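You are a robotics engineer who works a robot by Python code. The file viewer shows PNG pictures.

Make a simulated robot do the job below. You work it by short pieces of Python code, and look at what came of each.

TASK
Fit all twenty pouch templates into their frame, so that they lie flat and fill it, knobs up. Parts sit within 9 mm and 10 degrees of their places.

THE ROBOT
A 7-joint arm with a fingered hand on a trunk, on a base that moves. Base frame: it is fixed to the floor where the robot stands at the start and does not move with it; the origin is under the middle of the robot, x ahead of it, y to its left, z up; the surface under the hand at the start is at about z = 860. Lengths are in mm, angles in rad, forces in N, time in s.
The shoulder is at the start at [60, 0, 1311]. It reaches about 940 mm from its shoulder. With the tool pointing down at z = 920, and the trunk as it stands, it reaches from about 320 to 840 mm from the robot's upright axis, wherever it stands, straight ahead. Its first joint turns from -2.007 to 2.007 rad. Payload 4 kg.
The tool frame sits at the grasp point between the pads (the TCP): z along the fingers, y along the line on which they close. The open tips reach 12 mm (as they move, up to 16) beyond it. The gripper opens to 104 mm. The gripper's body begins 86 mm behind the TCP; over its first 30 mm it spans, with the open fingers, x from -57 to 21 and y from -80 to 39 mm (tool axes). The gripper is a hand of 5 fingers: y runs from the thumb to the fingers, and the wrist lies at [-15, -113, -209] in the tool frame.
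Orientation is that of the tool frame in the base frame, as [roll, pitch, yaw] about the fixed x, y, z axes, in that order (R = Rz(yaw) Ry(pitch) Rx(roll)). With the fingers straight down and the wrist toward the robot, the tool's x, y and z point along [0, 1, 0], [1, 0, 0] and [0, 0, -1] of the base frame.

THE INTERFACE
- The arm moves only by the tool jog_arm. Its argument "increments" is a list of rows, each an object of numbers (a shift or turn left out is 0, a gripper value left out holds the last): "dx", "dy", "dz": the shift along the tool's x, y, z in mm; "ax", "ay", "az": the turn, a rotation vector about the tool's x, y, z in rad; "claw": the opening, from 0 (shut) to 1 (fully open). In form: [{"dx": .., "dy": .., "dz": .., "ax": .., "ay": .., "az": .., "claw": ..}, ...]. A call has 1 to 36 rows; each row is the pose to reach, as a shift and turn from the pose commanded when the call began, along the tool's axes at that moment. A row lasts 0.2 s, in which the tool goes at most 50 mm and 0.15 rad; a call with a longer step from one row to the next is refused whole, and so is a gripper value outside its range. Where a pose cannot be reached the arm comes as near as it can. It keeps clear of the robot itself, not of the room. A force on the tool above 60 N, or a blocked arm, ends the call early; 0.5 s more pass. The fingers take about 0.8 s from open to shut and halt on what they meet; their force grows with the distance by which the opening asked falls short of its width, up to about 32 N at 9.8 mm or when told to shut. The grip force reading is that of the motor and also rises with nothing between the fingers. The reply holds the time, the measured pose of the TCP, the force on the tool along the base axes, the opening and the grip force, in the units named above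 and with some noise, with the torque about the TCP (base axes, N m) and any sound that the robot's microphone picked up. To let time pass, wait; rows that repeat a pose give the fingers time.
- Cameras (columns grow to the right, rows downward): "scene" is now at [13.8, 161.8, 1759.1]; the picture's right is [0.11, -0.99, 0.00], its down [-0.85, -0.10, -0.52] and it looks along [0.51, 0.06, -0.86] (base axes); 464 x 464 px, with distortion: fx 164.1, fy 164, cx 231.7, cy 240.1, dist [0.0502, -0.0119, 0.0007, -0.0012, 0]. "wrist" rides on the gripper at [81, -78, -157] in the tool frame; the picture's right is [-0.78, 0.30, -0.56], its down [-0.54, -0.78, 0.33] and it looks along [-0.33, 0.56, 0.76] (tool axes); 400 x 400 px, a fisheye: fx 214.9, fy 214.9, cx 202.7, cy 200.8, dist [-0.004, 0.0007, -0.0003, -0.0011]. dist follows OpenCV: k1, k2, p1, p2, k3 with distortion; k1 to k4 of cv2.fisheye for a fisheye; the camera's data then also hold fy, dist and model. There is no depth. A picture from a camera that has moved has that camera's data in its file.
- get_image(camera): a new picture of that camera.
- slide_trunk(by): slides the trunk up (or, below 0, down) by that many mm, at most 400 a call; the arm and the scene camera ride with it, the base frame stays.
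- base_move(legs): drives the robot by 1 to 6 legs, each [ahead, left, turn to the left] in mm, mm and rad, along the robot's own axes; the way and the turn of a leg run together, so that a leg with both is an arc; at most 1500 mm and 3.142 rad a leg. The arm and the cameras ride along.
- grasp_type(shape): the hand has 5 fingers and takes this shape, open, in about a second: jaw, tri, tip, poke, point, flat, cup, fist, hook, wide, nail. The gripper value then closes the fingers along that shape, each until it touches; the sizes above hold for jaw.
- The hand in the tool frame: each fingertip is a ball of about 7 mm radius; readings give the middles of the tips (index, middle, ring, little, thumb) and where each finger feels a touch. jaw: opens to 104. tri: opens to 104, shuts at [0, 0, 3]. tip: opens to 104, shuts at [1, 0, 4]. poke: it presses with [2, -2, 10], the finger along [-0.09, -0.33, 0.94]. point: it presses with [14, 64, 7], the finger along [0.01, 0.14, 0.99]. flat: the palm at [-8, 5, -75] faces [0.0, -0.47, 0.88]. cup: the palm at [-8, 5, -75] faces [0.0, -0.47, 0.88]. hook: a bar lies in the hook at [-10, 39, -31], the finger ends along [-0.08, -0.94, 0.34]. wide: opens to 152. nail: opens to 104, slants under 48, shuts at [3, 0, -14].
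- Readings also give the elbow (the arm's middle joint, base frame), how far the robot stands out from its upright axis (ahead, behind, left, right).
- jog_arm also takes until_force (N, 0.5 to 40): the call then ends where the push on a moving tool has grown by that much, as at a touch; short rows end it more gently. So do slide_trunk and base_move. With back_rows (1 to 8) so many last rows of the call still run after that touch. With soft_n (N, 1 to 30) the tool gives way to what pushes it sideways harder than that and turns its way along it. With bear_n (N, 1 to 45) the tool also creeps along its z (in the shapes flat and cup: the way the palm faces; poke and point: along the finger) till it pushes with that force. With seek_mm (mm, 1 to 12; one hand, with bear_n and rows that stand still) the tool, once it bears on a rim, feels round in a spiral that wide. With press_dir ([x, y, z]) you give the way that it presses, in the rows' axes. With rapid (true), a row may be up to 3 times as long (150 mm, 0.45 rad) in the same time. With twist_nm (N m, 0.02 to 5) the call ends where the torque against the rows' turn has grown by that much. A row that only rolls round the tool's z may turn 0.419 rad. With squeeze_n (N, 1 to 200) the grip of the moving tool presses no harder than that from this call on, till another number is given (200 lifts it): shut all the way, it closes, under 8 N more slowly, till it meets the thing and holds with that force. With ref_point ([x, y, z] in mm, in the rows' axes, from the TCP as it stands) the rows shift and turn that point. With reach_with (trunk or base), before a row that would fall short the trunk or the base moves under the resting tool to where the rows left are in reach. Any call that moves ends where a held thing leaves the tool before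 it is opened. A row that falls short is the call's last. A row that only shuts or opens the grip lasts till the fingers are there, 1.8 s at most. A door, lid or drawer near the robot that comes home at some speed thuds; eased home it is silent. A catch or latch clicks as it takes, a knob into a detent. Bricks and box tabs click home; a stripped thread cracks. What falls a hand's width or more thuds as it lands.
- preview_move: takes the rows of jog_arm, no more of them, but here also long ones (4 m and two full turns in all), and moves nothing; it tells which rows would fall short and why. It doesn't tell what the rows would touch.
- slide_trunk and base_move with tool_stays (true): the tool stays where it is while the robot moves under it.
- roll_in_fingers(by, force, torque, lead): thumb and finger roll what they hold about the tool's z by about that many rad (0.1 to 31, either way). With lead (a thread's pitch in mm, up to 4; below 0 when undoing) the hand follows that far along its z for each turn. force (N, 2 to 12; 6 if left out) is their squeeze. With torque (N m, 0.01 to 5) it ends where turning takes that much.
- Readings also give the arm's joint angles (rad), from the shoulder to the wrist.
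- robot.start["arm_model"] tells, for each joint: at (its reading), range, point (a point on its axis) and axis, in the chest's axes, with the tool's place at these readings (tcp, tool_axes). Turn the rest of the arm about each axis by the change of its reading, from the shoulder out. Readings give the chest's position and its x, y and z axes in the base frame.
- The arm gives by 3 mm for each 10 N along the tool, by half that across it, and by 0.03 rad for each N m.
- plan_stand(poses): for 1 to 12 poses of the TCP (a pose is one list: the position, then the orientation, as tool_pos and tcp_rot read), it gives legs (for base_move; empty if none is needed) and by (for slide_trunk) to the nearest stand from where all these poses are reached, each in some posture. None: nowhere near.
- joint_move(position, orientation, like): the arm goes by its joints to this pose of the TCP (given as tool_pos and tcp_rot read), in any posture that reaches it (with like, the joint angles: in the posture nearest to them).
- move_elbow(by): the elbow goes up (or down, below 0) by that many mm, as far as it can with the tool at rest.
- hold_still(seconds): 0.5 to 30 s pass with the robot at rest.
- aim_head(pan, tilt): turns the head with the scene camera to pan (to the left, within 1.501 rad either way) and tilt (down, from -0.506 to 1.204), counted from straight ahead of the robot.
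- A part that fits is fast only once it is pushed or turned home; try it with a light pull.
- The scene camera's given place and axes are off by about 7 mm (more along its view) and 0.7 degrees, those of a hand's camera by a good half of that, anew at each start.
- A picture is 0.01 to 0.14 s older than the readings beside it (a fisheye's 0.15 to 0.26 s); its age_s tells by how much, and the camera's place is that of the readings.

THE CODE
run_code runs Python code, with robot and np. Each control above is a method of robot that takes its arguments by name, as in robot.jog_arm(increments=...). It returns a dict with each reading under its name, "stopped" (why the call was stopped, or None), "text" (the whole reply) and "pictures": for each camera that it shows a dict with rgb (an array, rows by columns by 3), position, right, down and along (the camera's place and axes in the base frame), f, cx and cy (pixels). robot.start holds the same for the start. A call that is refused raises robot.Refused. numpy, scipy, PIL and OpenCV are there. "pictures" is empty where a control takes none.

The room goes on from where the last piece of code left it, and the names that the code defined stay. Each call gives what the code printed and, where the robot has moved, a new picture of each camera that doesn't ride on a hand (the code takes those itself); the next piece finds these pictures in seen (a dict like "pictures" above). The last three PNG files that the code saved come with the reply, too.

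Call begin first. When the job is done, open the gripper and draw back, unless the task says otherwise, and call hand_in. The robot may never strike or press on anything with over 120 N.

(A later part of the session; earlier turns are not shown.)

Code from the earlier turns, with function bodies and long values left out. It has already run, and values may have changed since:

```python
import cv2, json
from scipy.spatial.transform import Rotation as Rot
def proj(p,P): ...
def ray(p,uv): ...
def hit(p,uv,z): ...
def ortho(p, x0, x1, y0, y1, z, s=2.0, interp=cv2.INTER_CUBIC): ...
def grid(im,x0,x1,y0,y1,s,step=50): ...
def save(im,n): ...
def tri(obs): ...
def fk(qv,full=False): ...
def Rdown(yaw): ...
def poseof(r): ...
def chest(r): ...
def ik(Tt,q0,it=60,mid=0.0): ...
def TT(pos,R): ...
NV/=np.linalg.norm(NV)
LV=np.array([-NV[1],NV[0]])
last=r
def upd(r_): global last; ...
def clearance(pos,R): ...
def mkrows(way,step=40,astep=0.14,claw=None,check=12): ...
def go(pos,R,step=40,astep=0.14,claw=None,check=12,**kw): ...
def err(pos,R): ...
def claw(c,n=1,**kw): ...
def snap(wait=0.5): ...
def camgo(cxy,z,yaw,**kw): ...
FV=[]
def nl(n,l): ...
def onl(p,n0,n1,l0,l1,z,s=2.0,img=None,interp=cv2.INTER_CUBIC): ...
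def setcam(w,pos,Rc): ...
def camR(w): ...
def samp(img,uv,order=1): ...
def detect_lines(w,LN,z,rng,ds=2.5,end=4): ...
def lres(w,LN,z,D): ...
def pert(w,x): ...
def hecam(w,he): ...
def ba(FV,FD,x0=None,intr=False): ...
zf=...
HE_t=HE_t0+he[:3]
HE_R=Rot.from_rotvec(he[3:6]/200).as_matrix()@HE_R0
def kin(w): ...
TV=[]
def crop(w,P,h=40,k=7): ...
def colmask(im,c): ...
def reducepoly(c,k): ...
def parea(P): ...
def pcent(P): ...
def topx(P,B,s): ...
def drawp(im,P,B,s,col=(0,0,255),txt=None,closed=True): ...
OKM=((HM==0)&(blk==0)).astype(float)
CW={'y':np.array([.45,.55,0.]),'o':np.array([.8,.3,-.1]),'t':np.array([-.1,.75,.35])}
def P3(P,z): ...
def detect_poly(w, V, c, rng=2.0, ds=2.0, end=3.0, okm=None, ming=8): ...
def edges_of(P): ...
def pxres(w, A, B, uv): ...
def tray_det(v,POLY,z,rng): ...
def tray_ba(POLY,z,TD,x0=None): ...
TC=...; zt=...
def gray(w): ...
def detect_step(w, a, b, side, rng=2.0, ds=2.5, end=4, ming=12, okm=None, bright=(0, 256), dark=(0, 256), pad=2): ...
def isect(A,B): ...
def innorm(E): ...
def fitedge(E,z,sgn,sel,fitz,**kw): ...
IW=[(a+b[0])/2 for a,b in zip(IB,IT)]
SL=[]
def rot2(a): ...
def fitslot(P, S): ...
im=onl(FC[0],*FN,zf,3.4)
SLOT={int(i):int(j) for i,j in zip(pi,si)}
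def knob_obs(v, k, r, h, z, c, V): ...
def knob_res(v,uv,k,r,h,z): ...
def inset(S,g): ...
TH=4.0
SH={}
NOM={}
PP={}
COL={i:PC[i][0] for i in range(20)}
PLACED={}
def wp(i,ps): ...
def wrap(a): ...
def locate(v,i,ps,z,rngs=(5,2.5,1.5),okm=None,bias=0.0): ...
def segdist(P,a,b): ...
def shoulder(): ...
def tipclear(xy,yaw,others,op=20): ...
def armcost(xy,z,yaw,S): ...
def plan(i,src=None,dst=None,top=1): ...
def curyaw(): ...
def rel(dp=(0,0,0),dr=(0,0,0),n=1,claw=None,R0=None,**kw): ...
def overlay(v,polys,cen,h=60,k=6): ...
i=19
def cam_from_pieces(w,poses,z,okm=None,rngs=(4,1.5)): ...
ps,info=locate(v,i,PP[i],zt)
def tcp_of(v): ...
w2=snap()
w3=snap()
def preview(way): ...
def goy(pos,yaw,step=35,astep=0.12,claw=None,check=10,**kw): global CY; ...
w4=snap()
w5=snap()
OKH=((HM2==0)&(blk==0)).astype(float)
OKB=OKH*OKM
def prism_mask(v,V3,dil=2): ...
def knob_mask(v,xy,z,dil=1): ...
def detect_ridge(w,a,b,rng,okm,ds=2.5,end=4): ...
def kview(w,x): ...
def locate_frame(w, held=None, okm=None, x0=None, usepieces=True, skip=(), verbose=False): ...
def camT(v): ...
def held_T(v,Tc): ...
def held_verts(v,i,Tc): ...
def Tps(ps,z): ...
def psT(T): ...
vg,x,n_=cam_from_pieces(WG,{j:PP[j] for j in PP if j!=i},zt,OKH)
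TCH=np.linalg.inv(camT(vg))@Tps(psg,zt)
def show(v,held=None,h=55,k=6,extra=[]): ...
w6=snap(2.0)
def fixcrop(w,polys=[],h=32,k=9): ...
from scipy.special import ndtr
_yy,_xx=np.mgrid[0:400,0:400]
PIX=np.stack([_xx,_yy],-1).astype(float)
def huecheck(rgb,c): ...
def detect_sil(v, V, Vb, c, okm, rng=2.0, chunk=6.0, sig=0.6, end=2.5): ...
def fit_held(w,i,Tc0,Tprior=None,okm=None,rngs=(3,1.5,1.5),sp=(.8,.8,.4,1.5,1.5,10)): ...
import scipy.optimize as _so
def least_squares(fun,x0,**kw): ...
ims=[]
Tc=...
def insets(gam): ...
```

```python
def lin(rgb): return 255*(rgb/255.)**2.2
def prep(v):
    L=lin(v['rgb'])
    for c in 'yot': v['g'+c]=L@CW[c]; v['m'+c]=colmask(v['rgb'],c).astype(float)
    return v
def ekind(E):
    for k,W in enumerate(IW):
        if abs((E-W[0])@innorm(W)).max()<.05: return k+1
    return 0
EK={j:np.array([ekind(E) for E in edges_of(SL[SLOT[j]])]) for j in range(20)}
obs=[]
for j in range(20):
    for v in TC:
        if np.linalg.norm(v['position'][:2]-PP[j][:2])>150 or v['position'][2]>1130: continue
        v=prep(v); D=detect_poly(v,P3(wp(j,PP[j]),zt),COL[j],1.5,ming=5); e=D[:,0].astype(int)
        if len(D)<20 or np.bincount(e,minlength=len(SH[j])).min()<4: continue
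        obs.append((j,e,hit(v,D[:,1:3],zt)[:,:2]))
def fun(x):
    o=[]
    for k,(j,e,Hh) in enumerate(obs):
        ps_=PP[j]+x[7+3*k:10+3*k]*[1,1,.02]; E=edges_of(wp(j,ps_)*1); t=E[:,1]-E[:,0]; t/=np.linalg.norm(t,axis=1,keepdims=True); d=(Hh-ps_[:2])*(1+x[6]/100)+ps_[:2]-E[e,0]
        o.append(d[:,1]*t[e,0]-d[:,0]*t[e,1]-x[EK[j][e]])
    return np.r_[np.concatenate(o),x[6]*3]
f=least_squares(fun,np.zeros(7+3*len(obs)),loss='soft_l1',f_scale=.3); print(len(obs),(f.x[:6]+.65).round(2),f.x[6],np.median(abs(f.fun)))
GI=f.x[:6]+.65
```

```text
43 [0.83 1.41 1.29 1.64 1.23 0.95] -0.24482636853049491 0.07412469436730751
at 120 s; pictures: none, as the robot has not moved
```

```python
for j in range(20):
    S=SL[SLOT[j]]; E=[e+innorm(e)*GI[k] for e,k in zip(edges_of(S),EK[j])]; Q=np.array([isect(E[k-1],E[k]) for k in range(len(E))])
    d=Q.mean(0)-NOM[j][:2]; NOM[j]=np.r_[Q.mean(0),0.]; SH[j]=Q-Q.mean(0); PP[j][:2]+=rot2(PP[j][2])@d
import inspect
def detect_sil(v,V,Vb,c,okm,rng=2.0,chunk=5.0,sig=0.6,end=2.5):
    out=[]; cen=proj(v,V.mean(0)); img=lin(v['rgb']); ss=np.arange(-rng,rng+.01,.1); al=np.array([.06,.15,.3,.5,.75,1.,1.3])
    u0,v0=np.round(cen).astype(int); sl=(slice(max(v0-100,0),v0+100),slice(max(u0-100,0),u0+100)); px=PIX[sl].reshape(-1,2); col=img[sl].reshape(-1,3); okk=okm[sl].ravel()
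    for e in range(len(V)):
        e2=(e+1)%len(V); L=np.linalg.norm(V[e2]-V[e]); n=max(1,int(round((L-2*end)/chunk))); br=np.linspace(end,L-end,n+1)/L
        for t0,t1 in zip(br[:-1],br[1:]):
            T_=proj(v,V[e]+np.array([[t0],[t1]])*(V[e2]-V[e])); Bm=proj(v,Vb[e]+np.array([[t0],[t1]])*(Vb[e2]-Vb[e]))
            t=T_[1]-T_[0]; ln=np.linalg.norm(t); t/=ln; nn=np.array([-t[1],t[0]]); nn*=np.sign((T_[0]-cen)@nn)
            wd=(Bm.mean(0)-T_.mean(0))@nn; bot=wd>0; o=Bm.mean(0) if bot else T_.mean(0); wd=max(wd,0)
            d=(px-o)@nn; a=(px-o)@t; m=(abs(a)<=ln/2+.3)&(d>-wd-rng-1.5)&(d<rng+1.5)
            if m.sum()<12 or okk[m].mean()<.85: continue
            m&=okk>.5; dd=d[m]; Y=col[m]
            Fs=ndtr((ss[:,None]-dd)/sig); Ft=ndtr((ss[:,None]-wd-dd)/sig)
            b1=Ft[:,None,:]+al[None,:,None]*(Fs-Ft)[:,None,:]; b2=np.broadcast_to((1-Fs)[:,None,:],b1.shape)
            a11=(b1*b1).sum(-1)+1e-6;a12=(b1*b2).sum(-1);a22=(b2*b2).sum(-1)+1e-6; y1=b1@Y;y2=b2@Y; det=(a11*a22-a12**2)[...,None]
            c1=(a22[...,None]*y1-a12[...,None]*y2)/det; c2=(a11[...,None]*y2-a12[...,None]*y1)/det
            sse=(Y*Y).sum()-(c1*y1+c2*y2).sum(-1); k,j=np.unravel_index(np.argmin(sse),sse.shape)
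            if k in (0,len(ss)-1) or not huecheck(255*(np.clip(c1[k,j],0,255)/255)**(1/2.2),c): continue
            s2=max(sse[k,j]/len(dd),4); pl=np.exp(-(sse.min(1)-sse[k,j])/(2*s2*1.5)); mu=(pl*ss).sum()/pl.sum(); sd=np.sqrt((pl*(ss-mu)**2).sum()/pl.sum()+.2**2)
            out.append([e,bot,*(o+mu*nn),sd])
    return np.array(out).reshape(-1,5)
def rob(r): return np.sign(r)*np.sqrt(2*np.log1p(r*r/2))
def fit_held(w,i,Tc0,Tprior=None,okm=None,rngs=(3,1.5,1.5),sp=(.5,.5,.3,.8,.8,10)):
    okm=OKH if okm is None else okm; Tprior=Tc0 if Tprior is None else Tprior
    v=setcam(w,np.zeros(3),np.eye(3)); S3=P3(SH[i],0); kc=np.array([0,0,11.5])
    def mk(x):
        R=Rot.from_rotvec(np.radians([x[3],x[4],0])).as_matrix()@Rot.from_rotvec(np.radians([0,0,x[5]])).as_matrix()
        return Tprior@TT(kc-R@kc+x[:3],R)
    Dl=np.linalg.inv(Tprior)@Tc0; rv=np.degrees(Rot.from_matrix(Dl[:3,:3]).as_rotvec()); x=np.r_[Dl[:3,3]-kc+Dl[:3,:3]@kc,rv,0]
    def verts(x): T=mk(x); return S3@T[:3,:3].T+T[:3,3],(S3-[0,0,TH])@T[:3,:3].T+T[:3,3]
    for it,rng in enumerate(rngs):
        D=detect_sil(v,*verts(x),COL[i],okm,rng)
        if len(D)<3: return Tc0,dict(n=len(D),fail=True)
        e=D[:,0].astype(int); e2=(e+1)%len(S3); b=D[:,1:2]>.5
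        def raw(x):
            V,Vb=verts(x); return pxres(v,np.where(b,Vb[e],V[e]),np.where(b,Vb[e2],V[e2]),D[:,2:4])-x[6]
        for sc in ((3,1) if it==0 else (1,)):
            f=least_squares(lambda x:np.r_[rob(raw(x)/D[:,4]/sc)*sc,x/(*sp,.12)],x); x=f.x
    sd=np.sqrt(np.diag(np.linalg.inv(f.jac.T@f.jac)))
    return mk(x),dict(x=x.round(1).tolist(),n=np.bincount(e,minlength=len(S3)).tolist(),res=round(float(np.median(abs(raw(x)))),2),sd=sd[[0,1,5]].round(2).tolist())
psg,info=locate(prep(vg),i,ps,zt,okm=OKH,rngs=(3,1.5)); print(psg,info)
TCH=np.linalg.inv(camT(vg))@Tps(psg,zt)
Tc=TCH; ims=[]
for w_ in (w2,w3,w4,w5,w6):
    Tc,info=fit_held(w_,i,Tc,TCH); print(info)
    Vc=P3(SH[i],0)@Tc[:3,:3].T+Tc[:3,3]; ims.append(fixcrop(w_,[(Vc,(255,0,0)),(Vc-TH*Tc[:3,2],(255,0,255))]))
save(np.vstack([np.hstack(ims[:2]),np.hstack([ims[2],ims[4]])]),'a.png')
```

```text
[433.38898349 318.42652195  -3.0030921 ] {'n': [0, 0, 6, 10, 11], 'res': 0.06, 'bias': -0.1}
{'x': [0.2, 0.0, -0.0, -0.1, -0.0, -0.2, -0.0], 'n': [0, 0, 2, 3, 4], 'res': 0.09, 'sd': [0.29, 0.24, 0.94]}
{'x': [0.0, -0.0, 0.0, 0.0, -0.0, -0.4, 0.0], 'n': [0, 0, 2, 3, 4], 'res': 0.02, 'sd': [0.3, 0.24, 1.05]}
{'x': [0.6, 0.4, -0.1, 0.0, -0.5, 2.3, 0.2], 'n': [0, 0, 3, 3, 4], 'res': 0.14, 'sd': [0.26, 0.24, 0.8]}
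{'x': [0.5, 0.3, -0.1, 0.0, -0.3, 4.9, 0.1], 'n': [0, 0, 3, 3, 4], 'res': 0.11, 'sd': [0.26, 0.23, 0.71]}
{'x': [0.4, 0.2, -0.1, 0.0, -0.3, 4.0, 0.1], 'n': [0, 0, 3, 3, 4], 'res': 0.04, 'sd': [0.25, 0.22, 0.68]}
at 120 s; pictures: a.png
```

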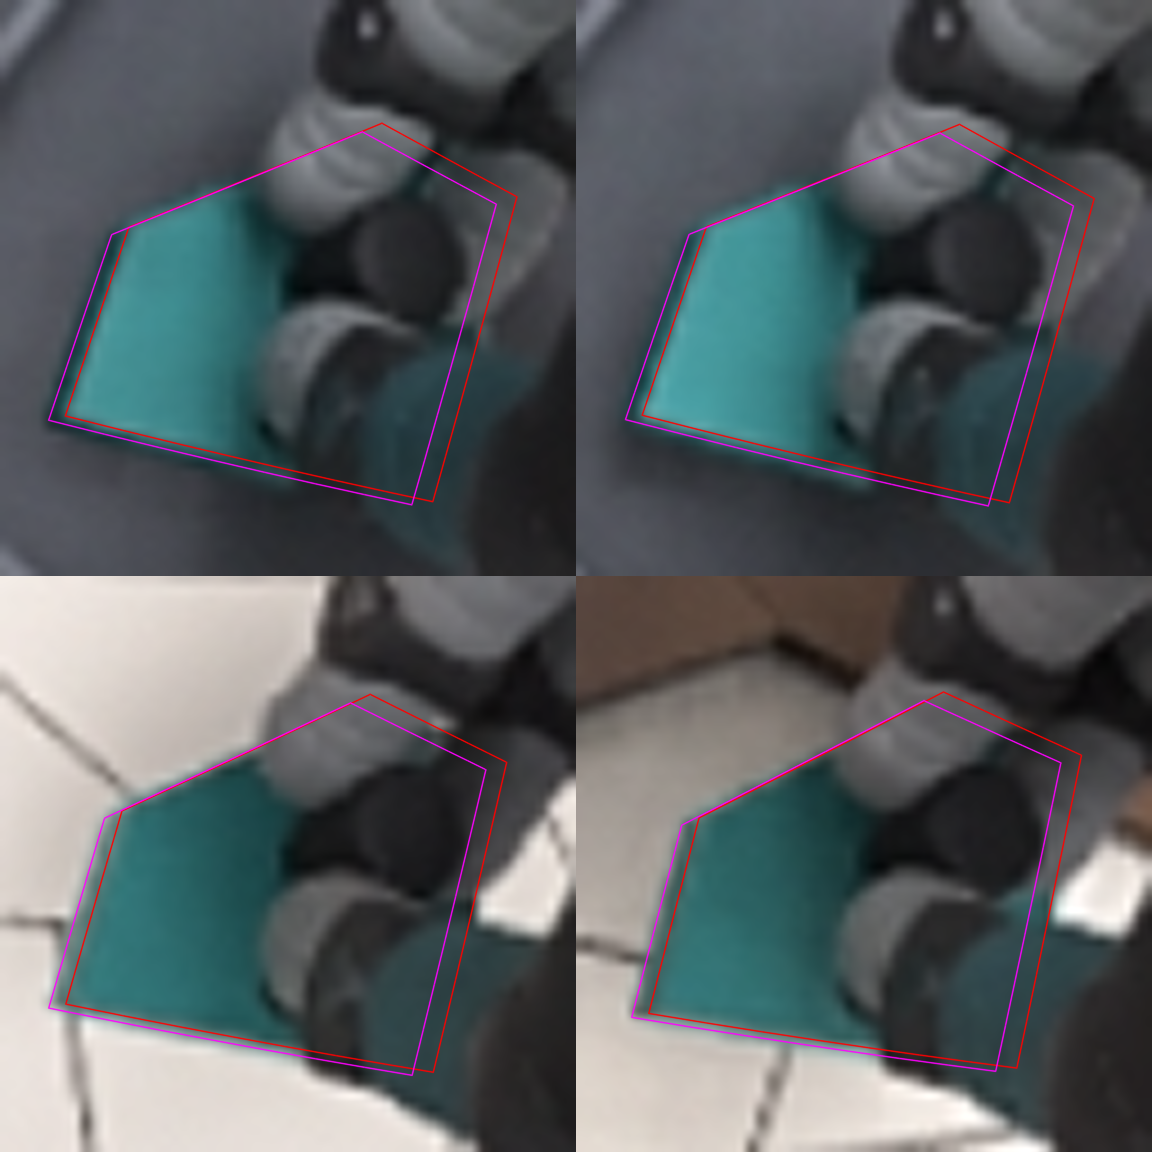

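```python
HS=dict(i=19,Tc=Tc,T0=TCH)
def meas(wait=0.5,verbose=True,tgt=None):
    i=HS['i']; w=prep(snap(wait))
    Tc,hi=fit_held(w,i,HS['Tc'],HS['T0']); HS['Tc']=Tc
    v,fi=locate_frame(w,(i,Tc)); T=held_T(v,Tc); HS['v']=v; HS['T']=T; HS['hi']=hi; HS['fi']=fi
    d=psT(T)-(NOM[i] if tgt is None else tgt)
    if verbose: print('off n %.2f l %.2f th %.2f h %.2f'%(d[:2]@NV,d[:2]@LV,np.degrees(wrap(d[2])),T[2,3]-zf-TH),'tilt',np.degrees(T[:2,2]).round(1),'F',last['mean force'],'| hand',hi.get('x'),hi['n'],'| cam',fi['x'],fi['n'],fi['sd'])
    return T
def moveheld(ps,h,level=True,n=None,**kw):
    T=HS['T']; tp,tR=tcp_of(HS['v']); Tt=Tps(ps,zf+TH+h)
    Rd=Tt[:3,:3]@T[:3,:3].T if level else Rot.from_rotvec([0,0,wrap(ps[2]-psT(T)[2])]).as_matrix()
    dp=Tt[:3,3]+Rd@(tp-T[:3,3])-tp; dr=Rot.from_matrix(Rd).as_rotvec()
    n=n or int(max(1,np.ceil(np.linalg.norm(dp)/8),np.ceil(np.linalg.norm(dr)/.05)))
    return rel(dp,dr,n,**kw)
def off(ps,dn,dl,dt=0): return np.r_[ps[:2]+nl(dn,dl),ps[2]+np.radians(dt)]
meas(); 
for k in range(3):
    moveheld(off(NOM[19],-3,3),10); meas()
save(show(HS['v'],(19,HS['Tc']),50,9),'a.png')
```

```text
off n -11.14 l 9.83 th 4.47 h 28.16 tilt [-0.3  0.4] F [-0.31, -0.2, -0.06] | hand [0.4, 0.3, -0.1, 0.0, -0.3, 3.9, 0.1] [0, 0, 3, 3, 4] | cam [-0.5, 0.4, 0.8, -0.1, -0.6, -0.1] [342, 29, 36, 0] [0.08, 0.12, 0.17]
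off n -2.75 l 3.71 th 0.25 h 10.08 tilt [ 0.3 -0.7] F [-0.03, 0.3, 0.04] | hand [0.4, 1.7, -0.2, 0.5, 0.0, 4.4, 0.2] [0, 0, 3, 3, 4] | cam [-1.4, 0.3, 0.0, -0.4, -0.2, 0.0] [314, 17, 21, 0] [0.1, 0.11, 0.19]
off n -2.67 l 2.73 th 0.17 h 10.17 tilt [0.2 0.1] F [0.28, 0.33, -0.17] | hand [0.3, 1.7, -0.3, 0.5, 0.1, 4.3, 0.2] [0, 0, 3, 3, 4] | cam [-1.0, 0.2, -0.6, 0.0, -1.0, 0.3] [304, 14, 17, 0] [0.11, 0.11, 0.19]
off n -2.43 l 3.50 th 4.48 h 9.59 tilt [-0.3  0. ] F [-0.17, -0.08, -0.28] | hand [0.6, 1.4, -0.2, 0.5, -0.1, 9.0, 0.2] [0, 0, 3, 3, 4] | cam [-1.5, -0.5, 0.1, -0.4, -0.5, 0.1] [312, 14, 13, 0] [0.1, 0.11, 0.19]
at 125 s; pictures: scene, a.png
```

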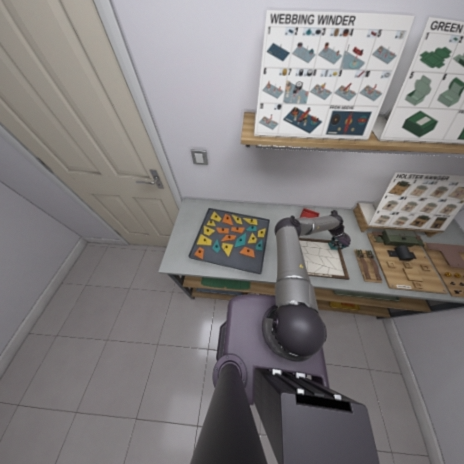

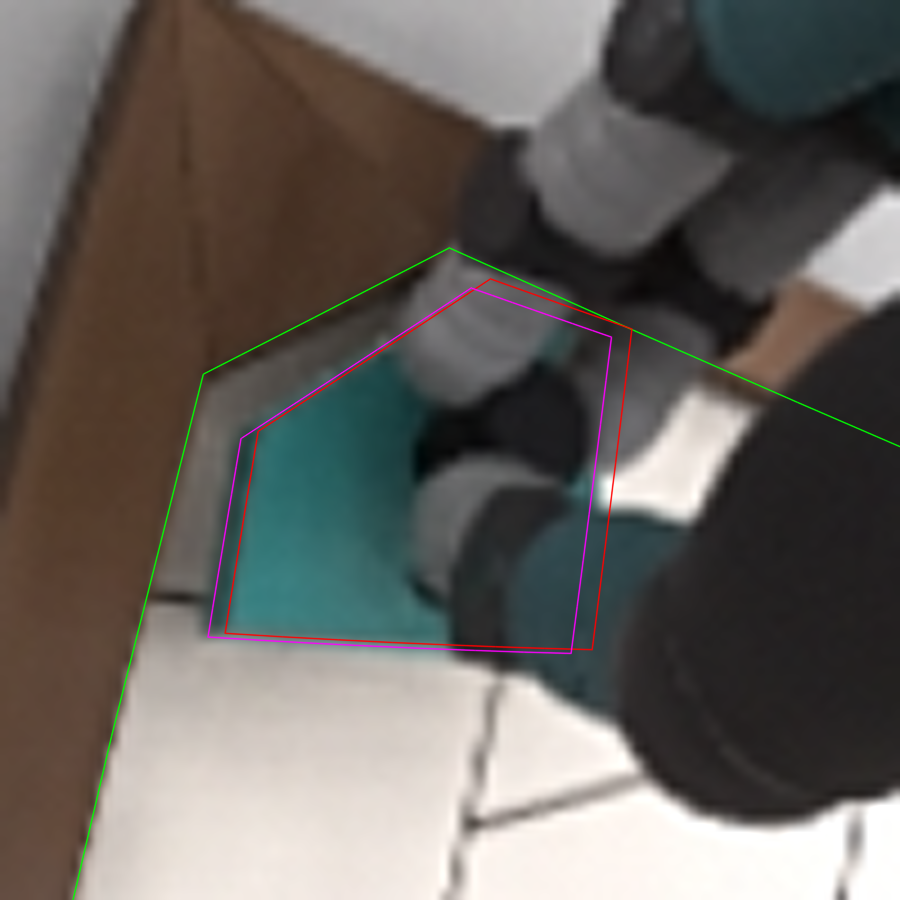

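```python
def rep(tag):
    T=meas(verbose=False); print(tag,HS['hi']['x'],last['width'],last['finger_force'],np.array(last['fingertips'])[[0,1,4]].tolist(),last.get('touch'))
for k in range(4): rep('still')
for k in range(4): rel((0,0,0.0)); rep('null')
for k in range(4): rel((0,0,1.0*(-1)**k)); rep('1mm')
```

```text
still [0.5, 1.4, -0.2, 0.5, -0.0, 8.7, 0.2] 6.6 10.1 [[8.6, 5.5, 3.8], [-9.0, 8.2, 3.9], [-0.8, -12.1, 1.4]] [[5.1, 4.0, 3.1], [-5.7, 5.1, 4.2], None, None, [-0.3, -5.8, 2.4]]
still [0.5, 1.4, -0.2, 0.5, -0.0, 8.8, 0.2] 6.4 10.1 [[8.7, 6.9, 4.2], [-9.0, 8.2, 3.9], [-0.1, -12.4, 2.2]] [[4.3, 4.2, 3.9], [-6.1, 5.6, 3.7], None, None, [0.1, -6.2, 3.3]]
still [0.6, 1.5, -0.2, 0.6, -0.1, 6.8, 0.2] 6.3 9.8 [[8.7, 6.9, 4.2], [-9.0, 8.2, 3.9], [-0.1, -12.4, 2.2]] [[4.5, 3.8, 3.6], [-6.0, 5.3, 4.5], None, None, [0.0, -6.3, 3.1]]
still [0.6, 1.5, -0.2, 0.6, -0.1, 6.8, 0.2] 6.3 10.1 [[8.7, 6.9, 4.2], [-9.0, 8.2, 3.9], [-0.1, -12.4, 2.2]] [[5.2, 3.8, 3.5], [-5.6, 5.1, 3.9], None, None, [0.0, -5.8, 2.9]]
null [0.6, 1.5, -0.2, 0.6, -0.1, 6.7, 0.2] 6.3 9.8 [[8.7, 6.9, 4.2], [-9.0, 8.2, 3.9], [-0.1, -12.4, 2.2]] [[4.9, 3.4, 4.2], [-6.3, 5.1, 4.1], None, None, [-0.5, -6.2, 3.1]]
null [0.6, 1.5, -0.2, 0.6, -0.1, 6.7, 0.2] 6.0 10.2 [[8.7, 6.9, 4.2], [-9.0, 8.2, 3.9], [-0.1, -12.4, 2.2]] [[5.3, 4.1, 4.1], [-6.4, 5.1, 4.0], None, None, [0.5, -7.6, 2.6]]
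null [0.5, 1.7, -0.3, 0.6, 0.0, 7.2, 0.2] 5.3 9.5 [[7.3, 6.7, 4.5], [-9.0, 8.2, 3.9], [-0.1, -12.1, 3.0]] [[5.5, 4.8, 4.0], [-6.0, 4.9, 3.8], None, None, [-0.1, -6.9, 2.6]]
null [0.5, 1.7, -0.3, 0.6, 0.0, 7.1, 0.2] 5.3 10.2 [[7.3, 6.7, 4.5], [-9.0, 8.2, 3.9], [-0.1, -12.1, 3.0]] [[5.1, 3.3, 3.8], [-6.0, 4.8, 3.8], None, None, [-0.2, -6.6, 3.2]]
1mm [0.6, 1.7, -0.3, 0.6, -0.0, 7.5, 0.2] 4.8 10.5 [[9.1, 6.6, 4.2], [-9.0, 8.2, 3.9], [-0.2, -11.5, 2.2]] [[5.5, 4.2, 3.7], [-6.0, 4.9, 4.6], None, None, [0.2, -6.8, 3.0]]
1mm [0.5, 1.7, -0.3, 0.6, -0.0, 7.6, 0.2] 4.8 10.2 [[9.1, 6.6, 4.2], [-9.0, 8.2, 3.9], [-0.2, -11.5, 2.2]] [[4.8, 3.5, 3.4], [-5.9, 4.9, 4.3], None, None, [0.0, -5.4, 3.9]]
1mm [0.5, 1.7, -0.3, 0.6, -0.0, 7.5, 0.2] 4.8 10.2 [[9.1, 6.6, 4.2], [-9.0, 8.2, 3.9], [-0.2, -11.5, 2.2]] [[4.7, 3.5, 4.1], [-5.4, 5.0, 3.7], None, None, [0.0, -6.2, 3.3]]
1mm [0.9, 1.8, -0.3, 0.5, -0.2, 6.4, 0.2] 4.9 9.8 [[9.1, 6.6, 4.2], [-9.0, 8.2, 3.9], [0.3, -11.3, 3.1]] [[5.9, 4.0, 3.7], [-4.9, 4.8, 5.1], None, None, [-0.2, -5.6, 2.6]]
at 134 s; pictures: scene
```

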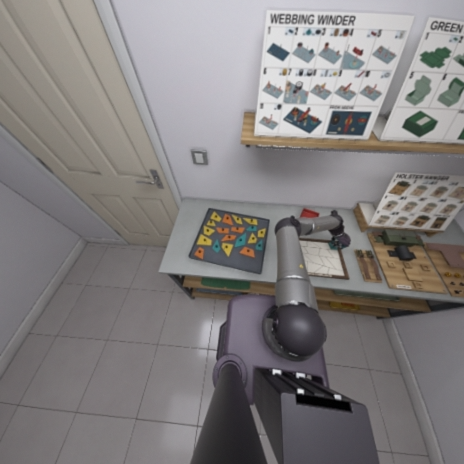

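```python
moveheld(off(NOM[19],-3.5,3.5),8); meas()
r=rel((0,0,-11),n=11,until_force=2.0); print(r['force'],r['tool_pos']); meas()
save(show(HS['v'],(19,HS['Tc']),50,9),'a.png'); print(last['width'],last['touch'])
```

```text
off n -4.25 l 3.34 th -0.04 h 8.55 tilt [0.2 0.2] F [-0.35, -0.04, 0.07] | hand [0.8, 1.8, -0.3, 0.5, -0.1, 6.2, 0.2] [0, 0, 3, 3, 4] | cam [-0.8, -0.5, -0.1, -0.4, -0.5, 0.4] [321, 19, 17, 0] [0.11, 0.11, 0.19]
STOPPED: stopped in row 7: the force on the tool changed by as much as was asked; the commanded pose now lies on the row's line, as far along as the tool got
[-0.1, -0.4, 0.6] [729.6, -95.6, 891.8]
off n -3.90 l 2.83 th -0.99 h 4.39 tilt [0.1 0.5] F [0.15, 0.0, 0.58] | hand [1.1, 1.6, -0.3, 0.3, -0.2, 5.2, 0.2] [0, 0, 3, 3, 4] | cam [-1.2, -0.5, -0.9, -0.6, -0.5, 0.1] [307, 16, 18, 0] [0.12, 0.11, 0.19]
5.2 [[4.9, 3.9, 3.2], [-4.7, 5.3, 5.5], None, None, [1.2, -7.0, 3.8]]
at 138 s; pictures: scene, a.png
```

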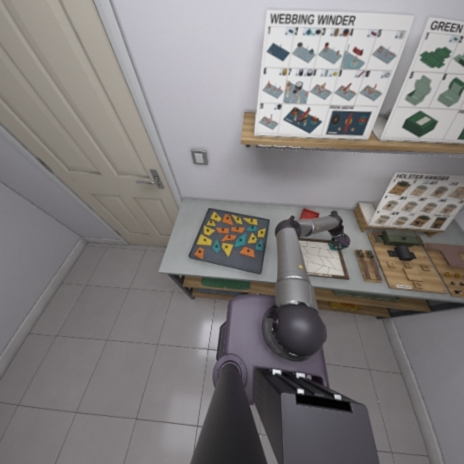

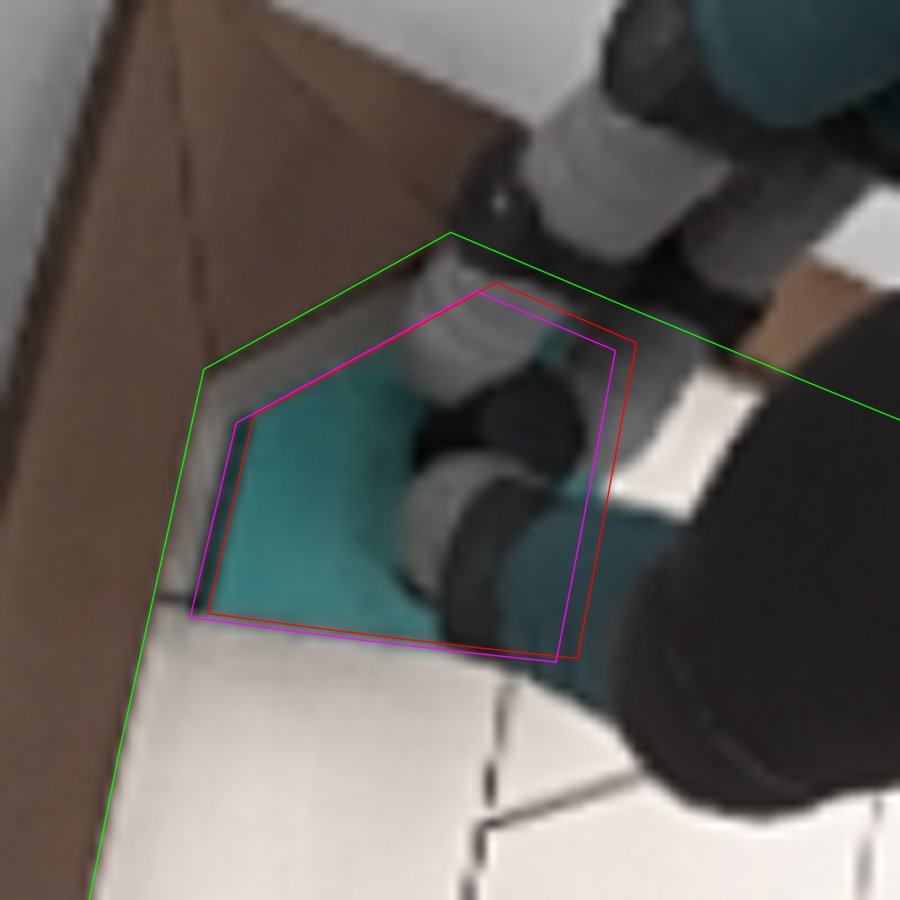

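```python
for k in range(3):
    rel((0,0,-1.0)); meas(0.8); print('   ',last['tool_pos'],last['width'],last['touch'])
save(show(HS['v'],(19,HS['Tc']),50,9),'a.png')
```

```text
off n -3.92 l 3.13 th -1.90 h 3.94 tilt [0.1 0.6] F [-0.47, -0.45, 3.05] | hand [1.1, 1.6, -0.3, 0.3, -0.3, 4.3, 0.2] [0, 0, 3, 3, 5] | cam [-1.1, -0.5, -0.8, -0.4, -0.5, 0.2] [306, 16, 8, 0] [0.12, 0.11, 0.2]
    [729.4, -95.3, 891.4] 5.2 [[5.0, 4.2, 3.6], [-4.5, 4.2, 5.2], None, None, [0.4, -7.4, 2.5]]
off n -3.96 l 3.16 th -1.88 h 3.96 tilt [0.1 0.6] F [0.2, -0.47, 2.83] | hand [1.0, 1.6, -0.3, 0.3, -0.2, 4.3, 0.2] [0, 0, 3, 3, 5] | cam [-1.2, -0.5, -0.8, -0.5, -0.5, 0.2] [309, 16, 13, 0] [0.12, 0.11, 0.2]
    [729.5, -95.3, 891.4] 5.2 [[5.1, 4.2, 4.2], [-5.0, 5.9, 5.5], None, None, [0.0, -6.6, 2.8]]
off n -3.93 l 3.10 th -1.42 h 3.70 tilt [0.1 0.7] F [0.09, -0.77, 5.17] | hand [1.1, 1.5, -0.3, 0.2, -0.2, 4.8, 0.2] [0, 0, 3, 3, 4] | cam [-0.2, -0.2, -0.1, 0.1, -0.3, 0.0] [308, 16, 11, 0] [0.12, 0.1, 0.19]
    [728.5, -95.5, 890.4] 5.2 [[4.5, 4.3, 4.0], [-5.2, 4.6, 4.5], None, None, [-0.1, -7.0, 3.1]]
at 141 s; pictures: scene, a.png
```

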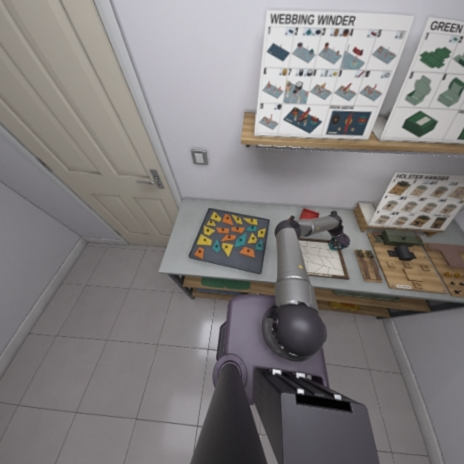

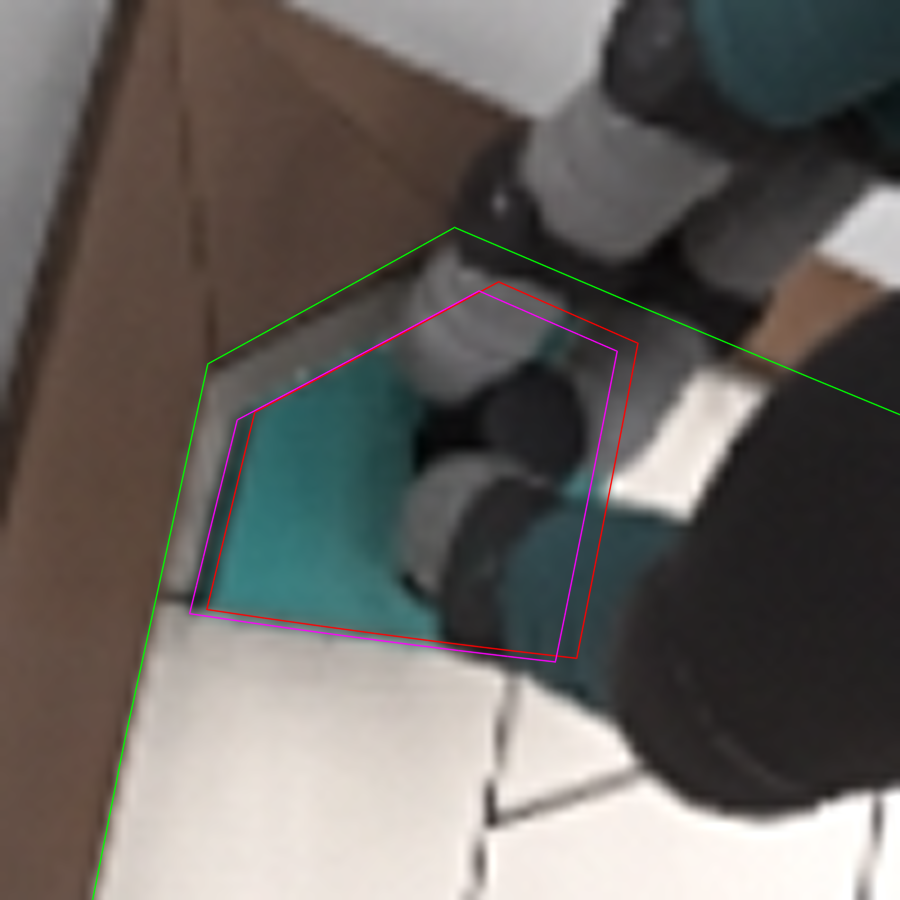

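```python
def flatfit(v,i,T,z,okm=None,rngs=(2,1.5)):
    c=v['position']; P=c+(T[:3,3]-c)*(z-c[2])/(T[2,3]-c[2]); Tp=np.linalg.inv(camT(v))@Tps([P[0],P[1],psT(T)[2]],z)
    return fit_held(v,i,Tp,Tp,okm=okm,rngs=rngs,sp=(3,3,.05,.05,.05,10))
def measf(wait=0.5,tgt=None,verbose=True,okm=None):
    i=HS['i']; w=prep(snap(wait)); v,fi=locate_frame(w,(i,HS['Tc']),okm=okm)
    Tc,hi=flatfit(v,i,held_T(v,HS['Tc']),zf+TH,okm); T=held_T(v,Tc); HS.update(Tc=Tc,T0=Tc,v=v,T=T,hi=hi,fi=fi)
    d=psT(T)-(NOM[i] if tgt is None else tgt); Tt=TT(HE_t,HE_R)@Tc
    if verbose: print('flat n %.2f l %.2f th %.2f'%(d[:2]@NV,d[:2]@LV,np.degrees(wrap(d[2]))),'in tool',Tt[:3,3].round(1),'F',last['mean force'],'|',hi['n'],hi.get('res'),hi.get('sd'),'| cam',fi['x'],fi['n'],fi['sd'])
    return T
rel((0,0,1.5)); measf(); a_=show(HS['v'],(19,HS['Tc']),45,7)
claw(0.27); print(last['width'],last['fingertips']); measf(okm=OKB); b_=show(HS['v'],(19,HS['Tc']),45,7)
save(np.hstack([a_,b_]),'a.png')
```

```text
flat n -4.89 l 2.17 th -0.56 in tool [ 0.  -0.4 18.4] F [-0.56, 0.12, 2.24] | [0, 0, 4, 3, 5] 0.09 [0.23, 0.19, 0.66] | cam [-0.2, -0.2, -0.1, -0.0, -0.2, -0.0] [312, 16, 13, 0] [0.12, 0.1, 0.18]
28.7 [[8.8, 20.8, 3.8], [-9.1, 20.7, 3.7], [-24.9, -6.8, -55.5], [-35.7, -7.5, -63.1], [-0.6, -21.8, 3.5]]
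flat n -4.64 l 2.61 th -0.13 in tool [ 0.3 -0.2 17.2] F [0.08, 0.32, 0.28] | [0, 0, 4, 3, 3] 0.13 [0.25, 0.2, 0.73] | cam [-1.4, 0.7, 0.4, -0.5, -0.6, -0.0] [294, 17, 15, 0] [0.12, 0.11, 0.2]
at 144 s; pictures: scene, a.png
```

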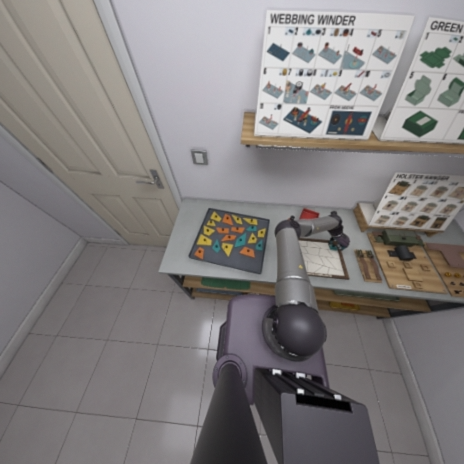

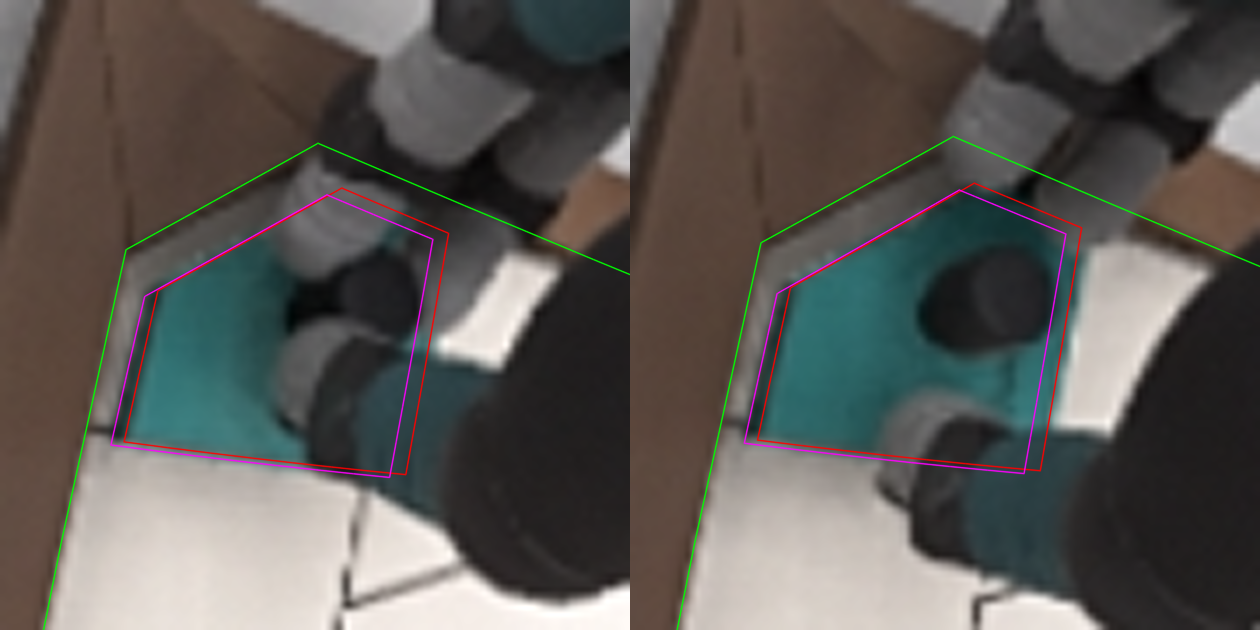

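```python
ps19=psT(HS['T']); PP.pop(19); PLACED[19]=ps19
rel((0,0,25),n=2); claw(0.3)
VS=[]
for (n,l,z,yw) in [(670,-270,915,12),(640,-300,915,40),(690,-250,915,70),(700,-290,915,100),(680,-350,930,85)]:
    goy([*nl(n,l),z],np.radians(yw)); w=prep(snap()); v,fi=locate_frame(w,usepieces=False); VS.append(v); print(fi,last['elbow'])
save(np.vstack([np.hstack([overlay(v,[(P3(wp(19,ps19),zf+TH),(255,0,0))],[*ps19[:2],872],40,5) for v in (VS+VS)[k:k+3]]) for k in (0,3)]),'a.png')
```

```text
{'x': [-1.3, 0.4, -0.5, -0.5, -0.4, 0.5], 'n': [332, 29, 39, 0], 'res': [0.04, 0.06, 0.41, None], 'sd': [0.09, 0.12, 0.17]} [457.8, 262.5, 1263.8]
{'x': [0.2, -0.6, -1.4, -0.1, -0.3, 0.4], 'n': [360, 175, 99, 0], 'res': [0.04, 0.12, 0.18, None], 'sd': [0.06, 0.08, 0.11]} [465.3, 144.3, 1385.3]
{'x': [-0.7, 0.1, -0.2, -0.4, -0.2, 0.4], 'n': [437, 152, 68, 0], 'res': [0.05, 0.1, 0.11, None], 'sd': [0.07, 0.07, 0.14]} [428.2, 17.1, 1411.0]
{'x': [0.2, -0.2, -1.0, -0.0, -0.1, 0.4], 'n': [332, 158, 141, 0], 'res': [0.04, 0.09, 0.09, None], 'sd': [0.08, 0.08, 0.14]} [389.7, -55.8, 1360.3]
{'x': [0.1, 1.0, 0.5, -0.1, 0.0, 0.2], 'n': [248, 154, 130, 0], 'res': [0.07, 0.1, 0.09, None], 'sd': [0.12, 0.13, 0.2]} [387.7, -55.2, 1365.6]
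at 156 s; pictures: scene, a.png
```

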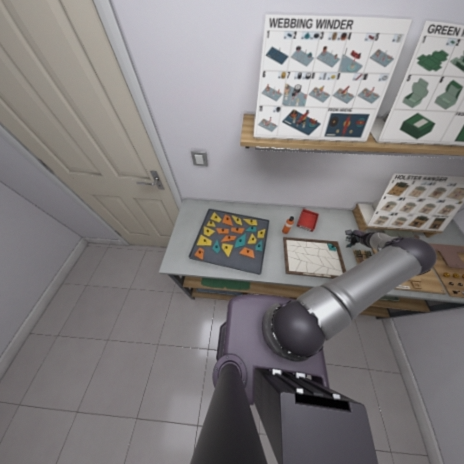

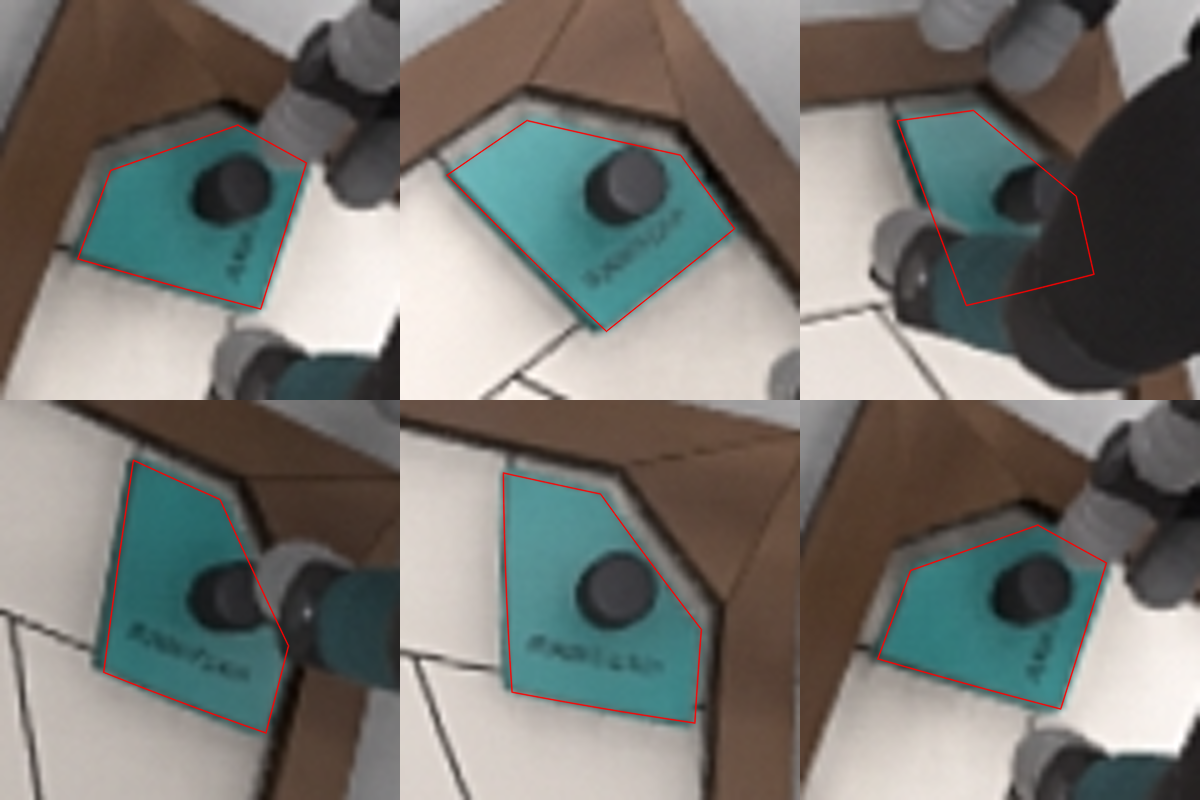

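```python
def silfit(views,i,ps,th0=4.0,free=True):
    x=np.r_[ps,th0,np.zeros(len(SH[i]))]
    def verts(x):
        E=[e+innorm(e)*g for e,g in zip(edges_of(wp(i,x[:3])),x[4:])]; Q=np.array([isect(E[k-1],E[k]) for k in range(len(E))]); return P3(Q,zf+x[3]),P3(Q,zf)
    for rng in (2,1.5):
        Ds=[detect_sil(v,*verts(x),COL[i],OKM*(1-knob_mask(v,x[:2],zf+TH)),rng) for v in views]
        def fun(x):
            V,Vb=verts(x); o=[]
            for v,D in zip(views,Ds):
                e=D[:,0].astype(int); e2=(e+1)%len(V); b=D[:,1:2]>.5
                o.append(rob(pxres(v,np.where(b,Vb[e],V[e]),np.where(b,Vb[e2],V[e2]),D[:,2:4])/D[:,4]))
            return np.r_[np.concatenate(o),x[4:]/.5,(x[3]-4)/2]
        f=least_squares(fun,x); x=f.x
    d=x[:3]-NOM[i]; print('n %.2f l %.2f th %.2f'%(d[:2]@NV,d[:2]@LV,np.degrees(d[2])),'TH',x[3].round(2),x[4:].round(2),np.median(abs(f.fun)).round(2))
silfit(VS,19,ps19)
for v in VS:
    Tc,hi=flatfit(v,19,Tps(ps19,zf+TH),zf+TH,OKM); d=psT(held_T(v,Tc))-NOM[19]; print('n %.2f l %.2f th %.2f'%(d[:2]@NV,d[:2]@LV,np.degrees(d[2])),hi['n'],hi['x'][-1])
```

```text
n -4.84 l 2.83 th -2.07 TH 5.74 [-0.12 -0.2  -0.24 -0.02 -0.37] 0.27
n -5.33 l 2.65 th -2.07 [6, 0, 6, 3, 8] 0.3
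n -4.97 l 2.46 th -1.91 [7, 3, 4, 3, 8] 0.3
n -3.07 l 1.04 th 3.67 [0, 0, 3, 3, 3] 0.1
n -4.57 l 2.86 th -1.94 [7, 2, 2, 3, 8] 0.3
n -4.62 l 2.89 th -1.90 [7, 2, 6, 3, 8] 0.3
at 156 s; pictures: none, as the robot has not moved
```

```python
def thfit(th0):
    A=[]
    for v in TC:
        for j in PP:
            d=np.linalg.norm(v['position'][:2]-PP[j][:2])
            if not 90<d<220 or v['position'][2]>1130: continue
            V=P3(wp(j,PP[j]),zt); 
            if not (20<proj(v,V.mean(0))).all(): continue
            g=samp(v['rgb'][...,0].astype(float),np.zeros((1,2)))
            for e in range(len(V)):
                a,b=V[e],V[(e+1)%len(V)]; n_=-innorm(np.array([a[:2],b[:2]])); m=(a+b)/2; tanv=((v['position']-m)[:2]@n_)/(v['position'][2]-zt)
                if tanv<0.45 or COL[j]=='t': continue
                ss=np.linspace(.2,.8,25); dz=np.arange(-6,14,.25)
                Pp=a+ss[:,None,None]*(b-a)-dz[None,:,None]*np.array([0,0,1.]); uv=proj(v,Pp)
                if samp(OKM,uv).min()<.99: continue
                A.append((tanv,np.stack([samp(lin(v['rgb'][...,c]),uv).mean(0) for c in range(3)],1)))
    return dz,A
dz,A=thfit(5)
import matplotlib; matplotlib.use('Agg'); import matplotlib.pyplot as plt
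fig,ax=plt.subplots(1,2,figsize=(12,5))
for a_,(lo,hi) in zip(ax,((.45,.62),(.62,2))):
    M=np.median([p_ for t,p_ in A if lo<t<hi],0); a_.plot(dz,M); a_.plot(dz,M[:,0]-M[:,2],'k'); a_.grid(); a_.set_xticks(range(-6,14))
plt.savefig('a.png'); print(len(A))
Mw=np.median([w['rgb'] for w in FV],0).astype(np.uint8); tips=np.mean([w['tips'] for w in FV+TV],0); print(tips.round(1))
vt=setcam(FV[0],HE_t,HE_R); im=overlay(dict(vt,rgb=Mw),[],[0,0,3],40,12); c0=np.round(proj(vt,[0,0,3]))
for k in (0,1,4):
    uv=(proj(vt,tips[k])-c0+40.5)*12-.5; rr=7*215/np.linalg.norm(tips[k]-HE_t)*12; cv2.circle(im,tuple(uv.astype(int)),int(rr),(255,0,0),1)
    uv=(proj(vt,tips[k]+[0,0,3])-c0+40.5)*12-.5; cv2.circle(im,tuple(uv.astype(int)),int(rr),(0,200,0),1)
save(im,'b.png')
```

```text
Traceback (most recent call last):
  File "code40", line 20, in <module>
    import matplotlib; matplotlib.use('Agg'); import matplotlib.pyplot as plt
    ^^^^^^^^^^^^^^^^^
ModuleNotFoundError: No module named 'matplotlib'
at 156 s; pictures: none, as the robot has not moved
```

```python
print(len(A),dz[::4])
for lo,hi in ((.45,.62),(.62,2)):
    M=np.median([p_ for t,p_ in A if lo<t<hi],0); print(M[::4].T.round().astype(int))
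Mw=np.median([w['rgb'] for w in FV],0).astype(np.uint8); tips=np.mean([w['tips'] for w in FV+TV],0); print(tips.round(1))
vt=setcam(FV[0],HE_t,HE_R); im=overlay(dict(vt,rgb=Mw),[],[0,0,3],40,12); c0=np.round(proj(vt,[0,0,3]))
for k in (0,1,4):
    uv=(proj(vt,tips[k])-c0+40.5)*12-.5; rr=7*215/np.linalg.norm(tips[k]-HE_t)*12; cv2.circle(im,tuple(int(a) for a in uv),int(rr),(255,0,0),1)
    uv=(proj(vt,tips[k]+[0,0,3])-c0+40.5)*12-.5; cv2.circle(im,tuple(int(a) for a in uv),int(rr),(0,200,0),1)
save(im,'b.png')
```

```text
22 [-6. -5. -4. -3. -2. -1.  0.  1.  2.  3.  4.  5.  6.  7.  8.  9. 10. 11.
 12. 13.]
[[214 216 216 211 194 161 125  80  44  28  22  20  20  23  26  26  26  26
   27  27]
 [126 128 129 128 121 104  81  56  31  19  16  15  16  19  22  24  25  25
   26  27]
 [ 25  26  28  30  32  27  19  11   5   3   4   6  10  14  19  23  27  29
   30  32]]
[[242 244 245 241 226 197 155 108  72  52  42  36  34  33  31  31  31  31
   32  32]
 [167 170 172 171 161 141 101  64  39  29  25  25  27  28  28  29  30  31
   32  33]
 [ 25  26  28  30  29  26  19  11   6   5   7  10  15  20  25  29  33  36
   38  40]]
[[  9.2  22.3   4.2]
 [ -9.   23.1   3.4]
 [-25.2  -7.5 -54.6]
 [-35.7  -8.  -61.9]
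 [  0.2 -23.    3.6]]
at 156 s; pictures: b.png
```

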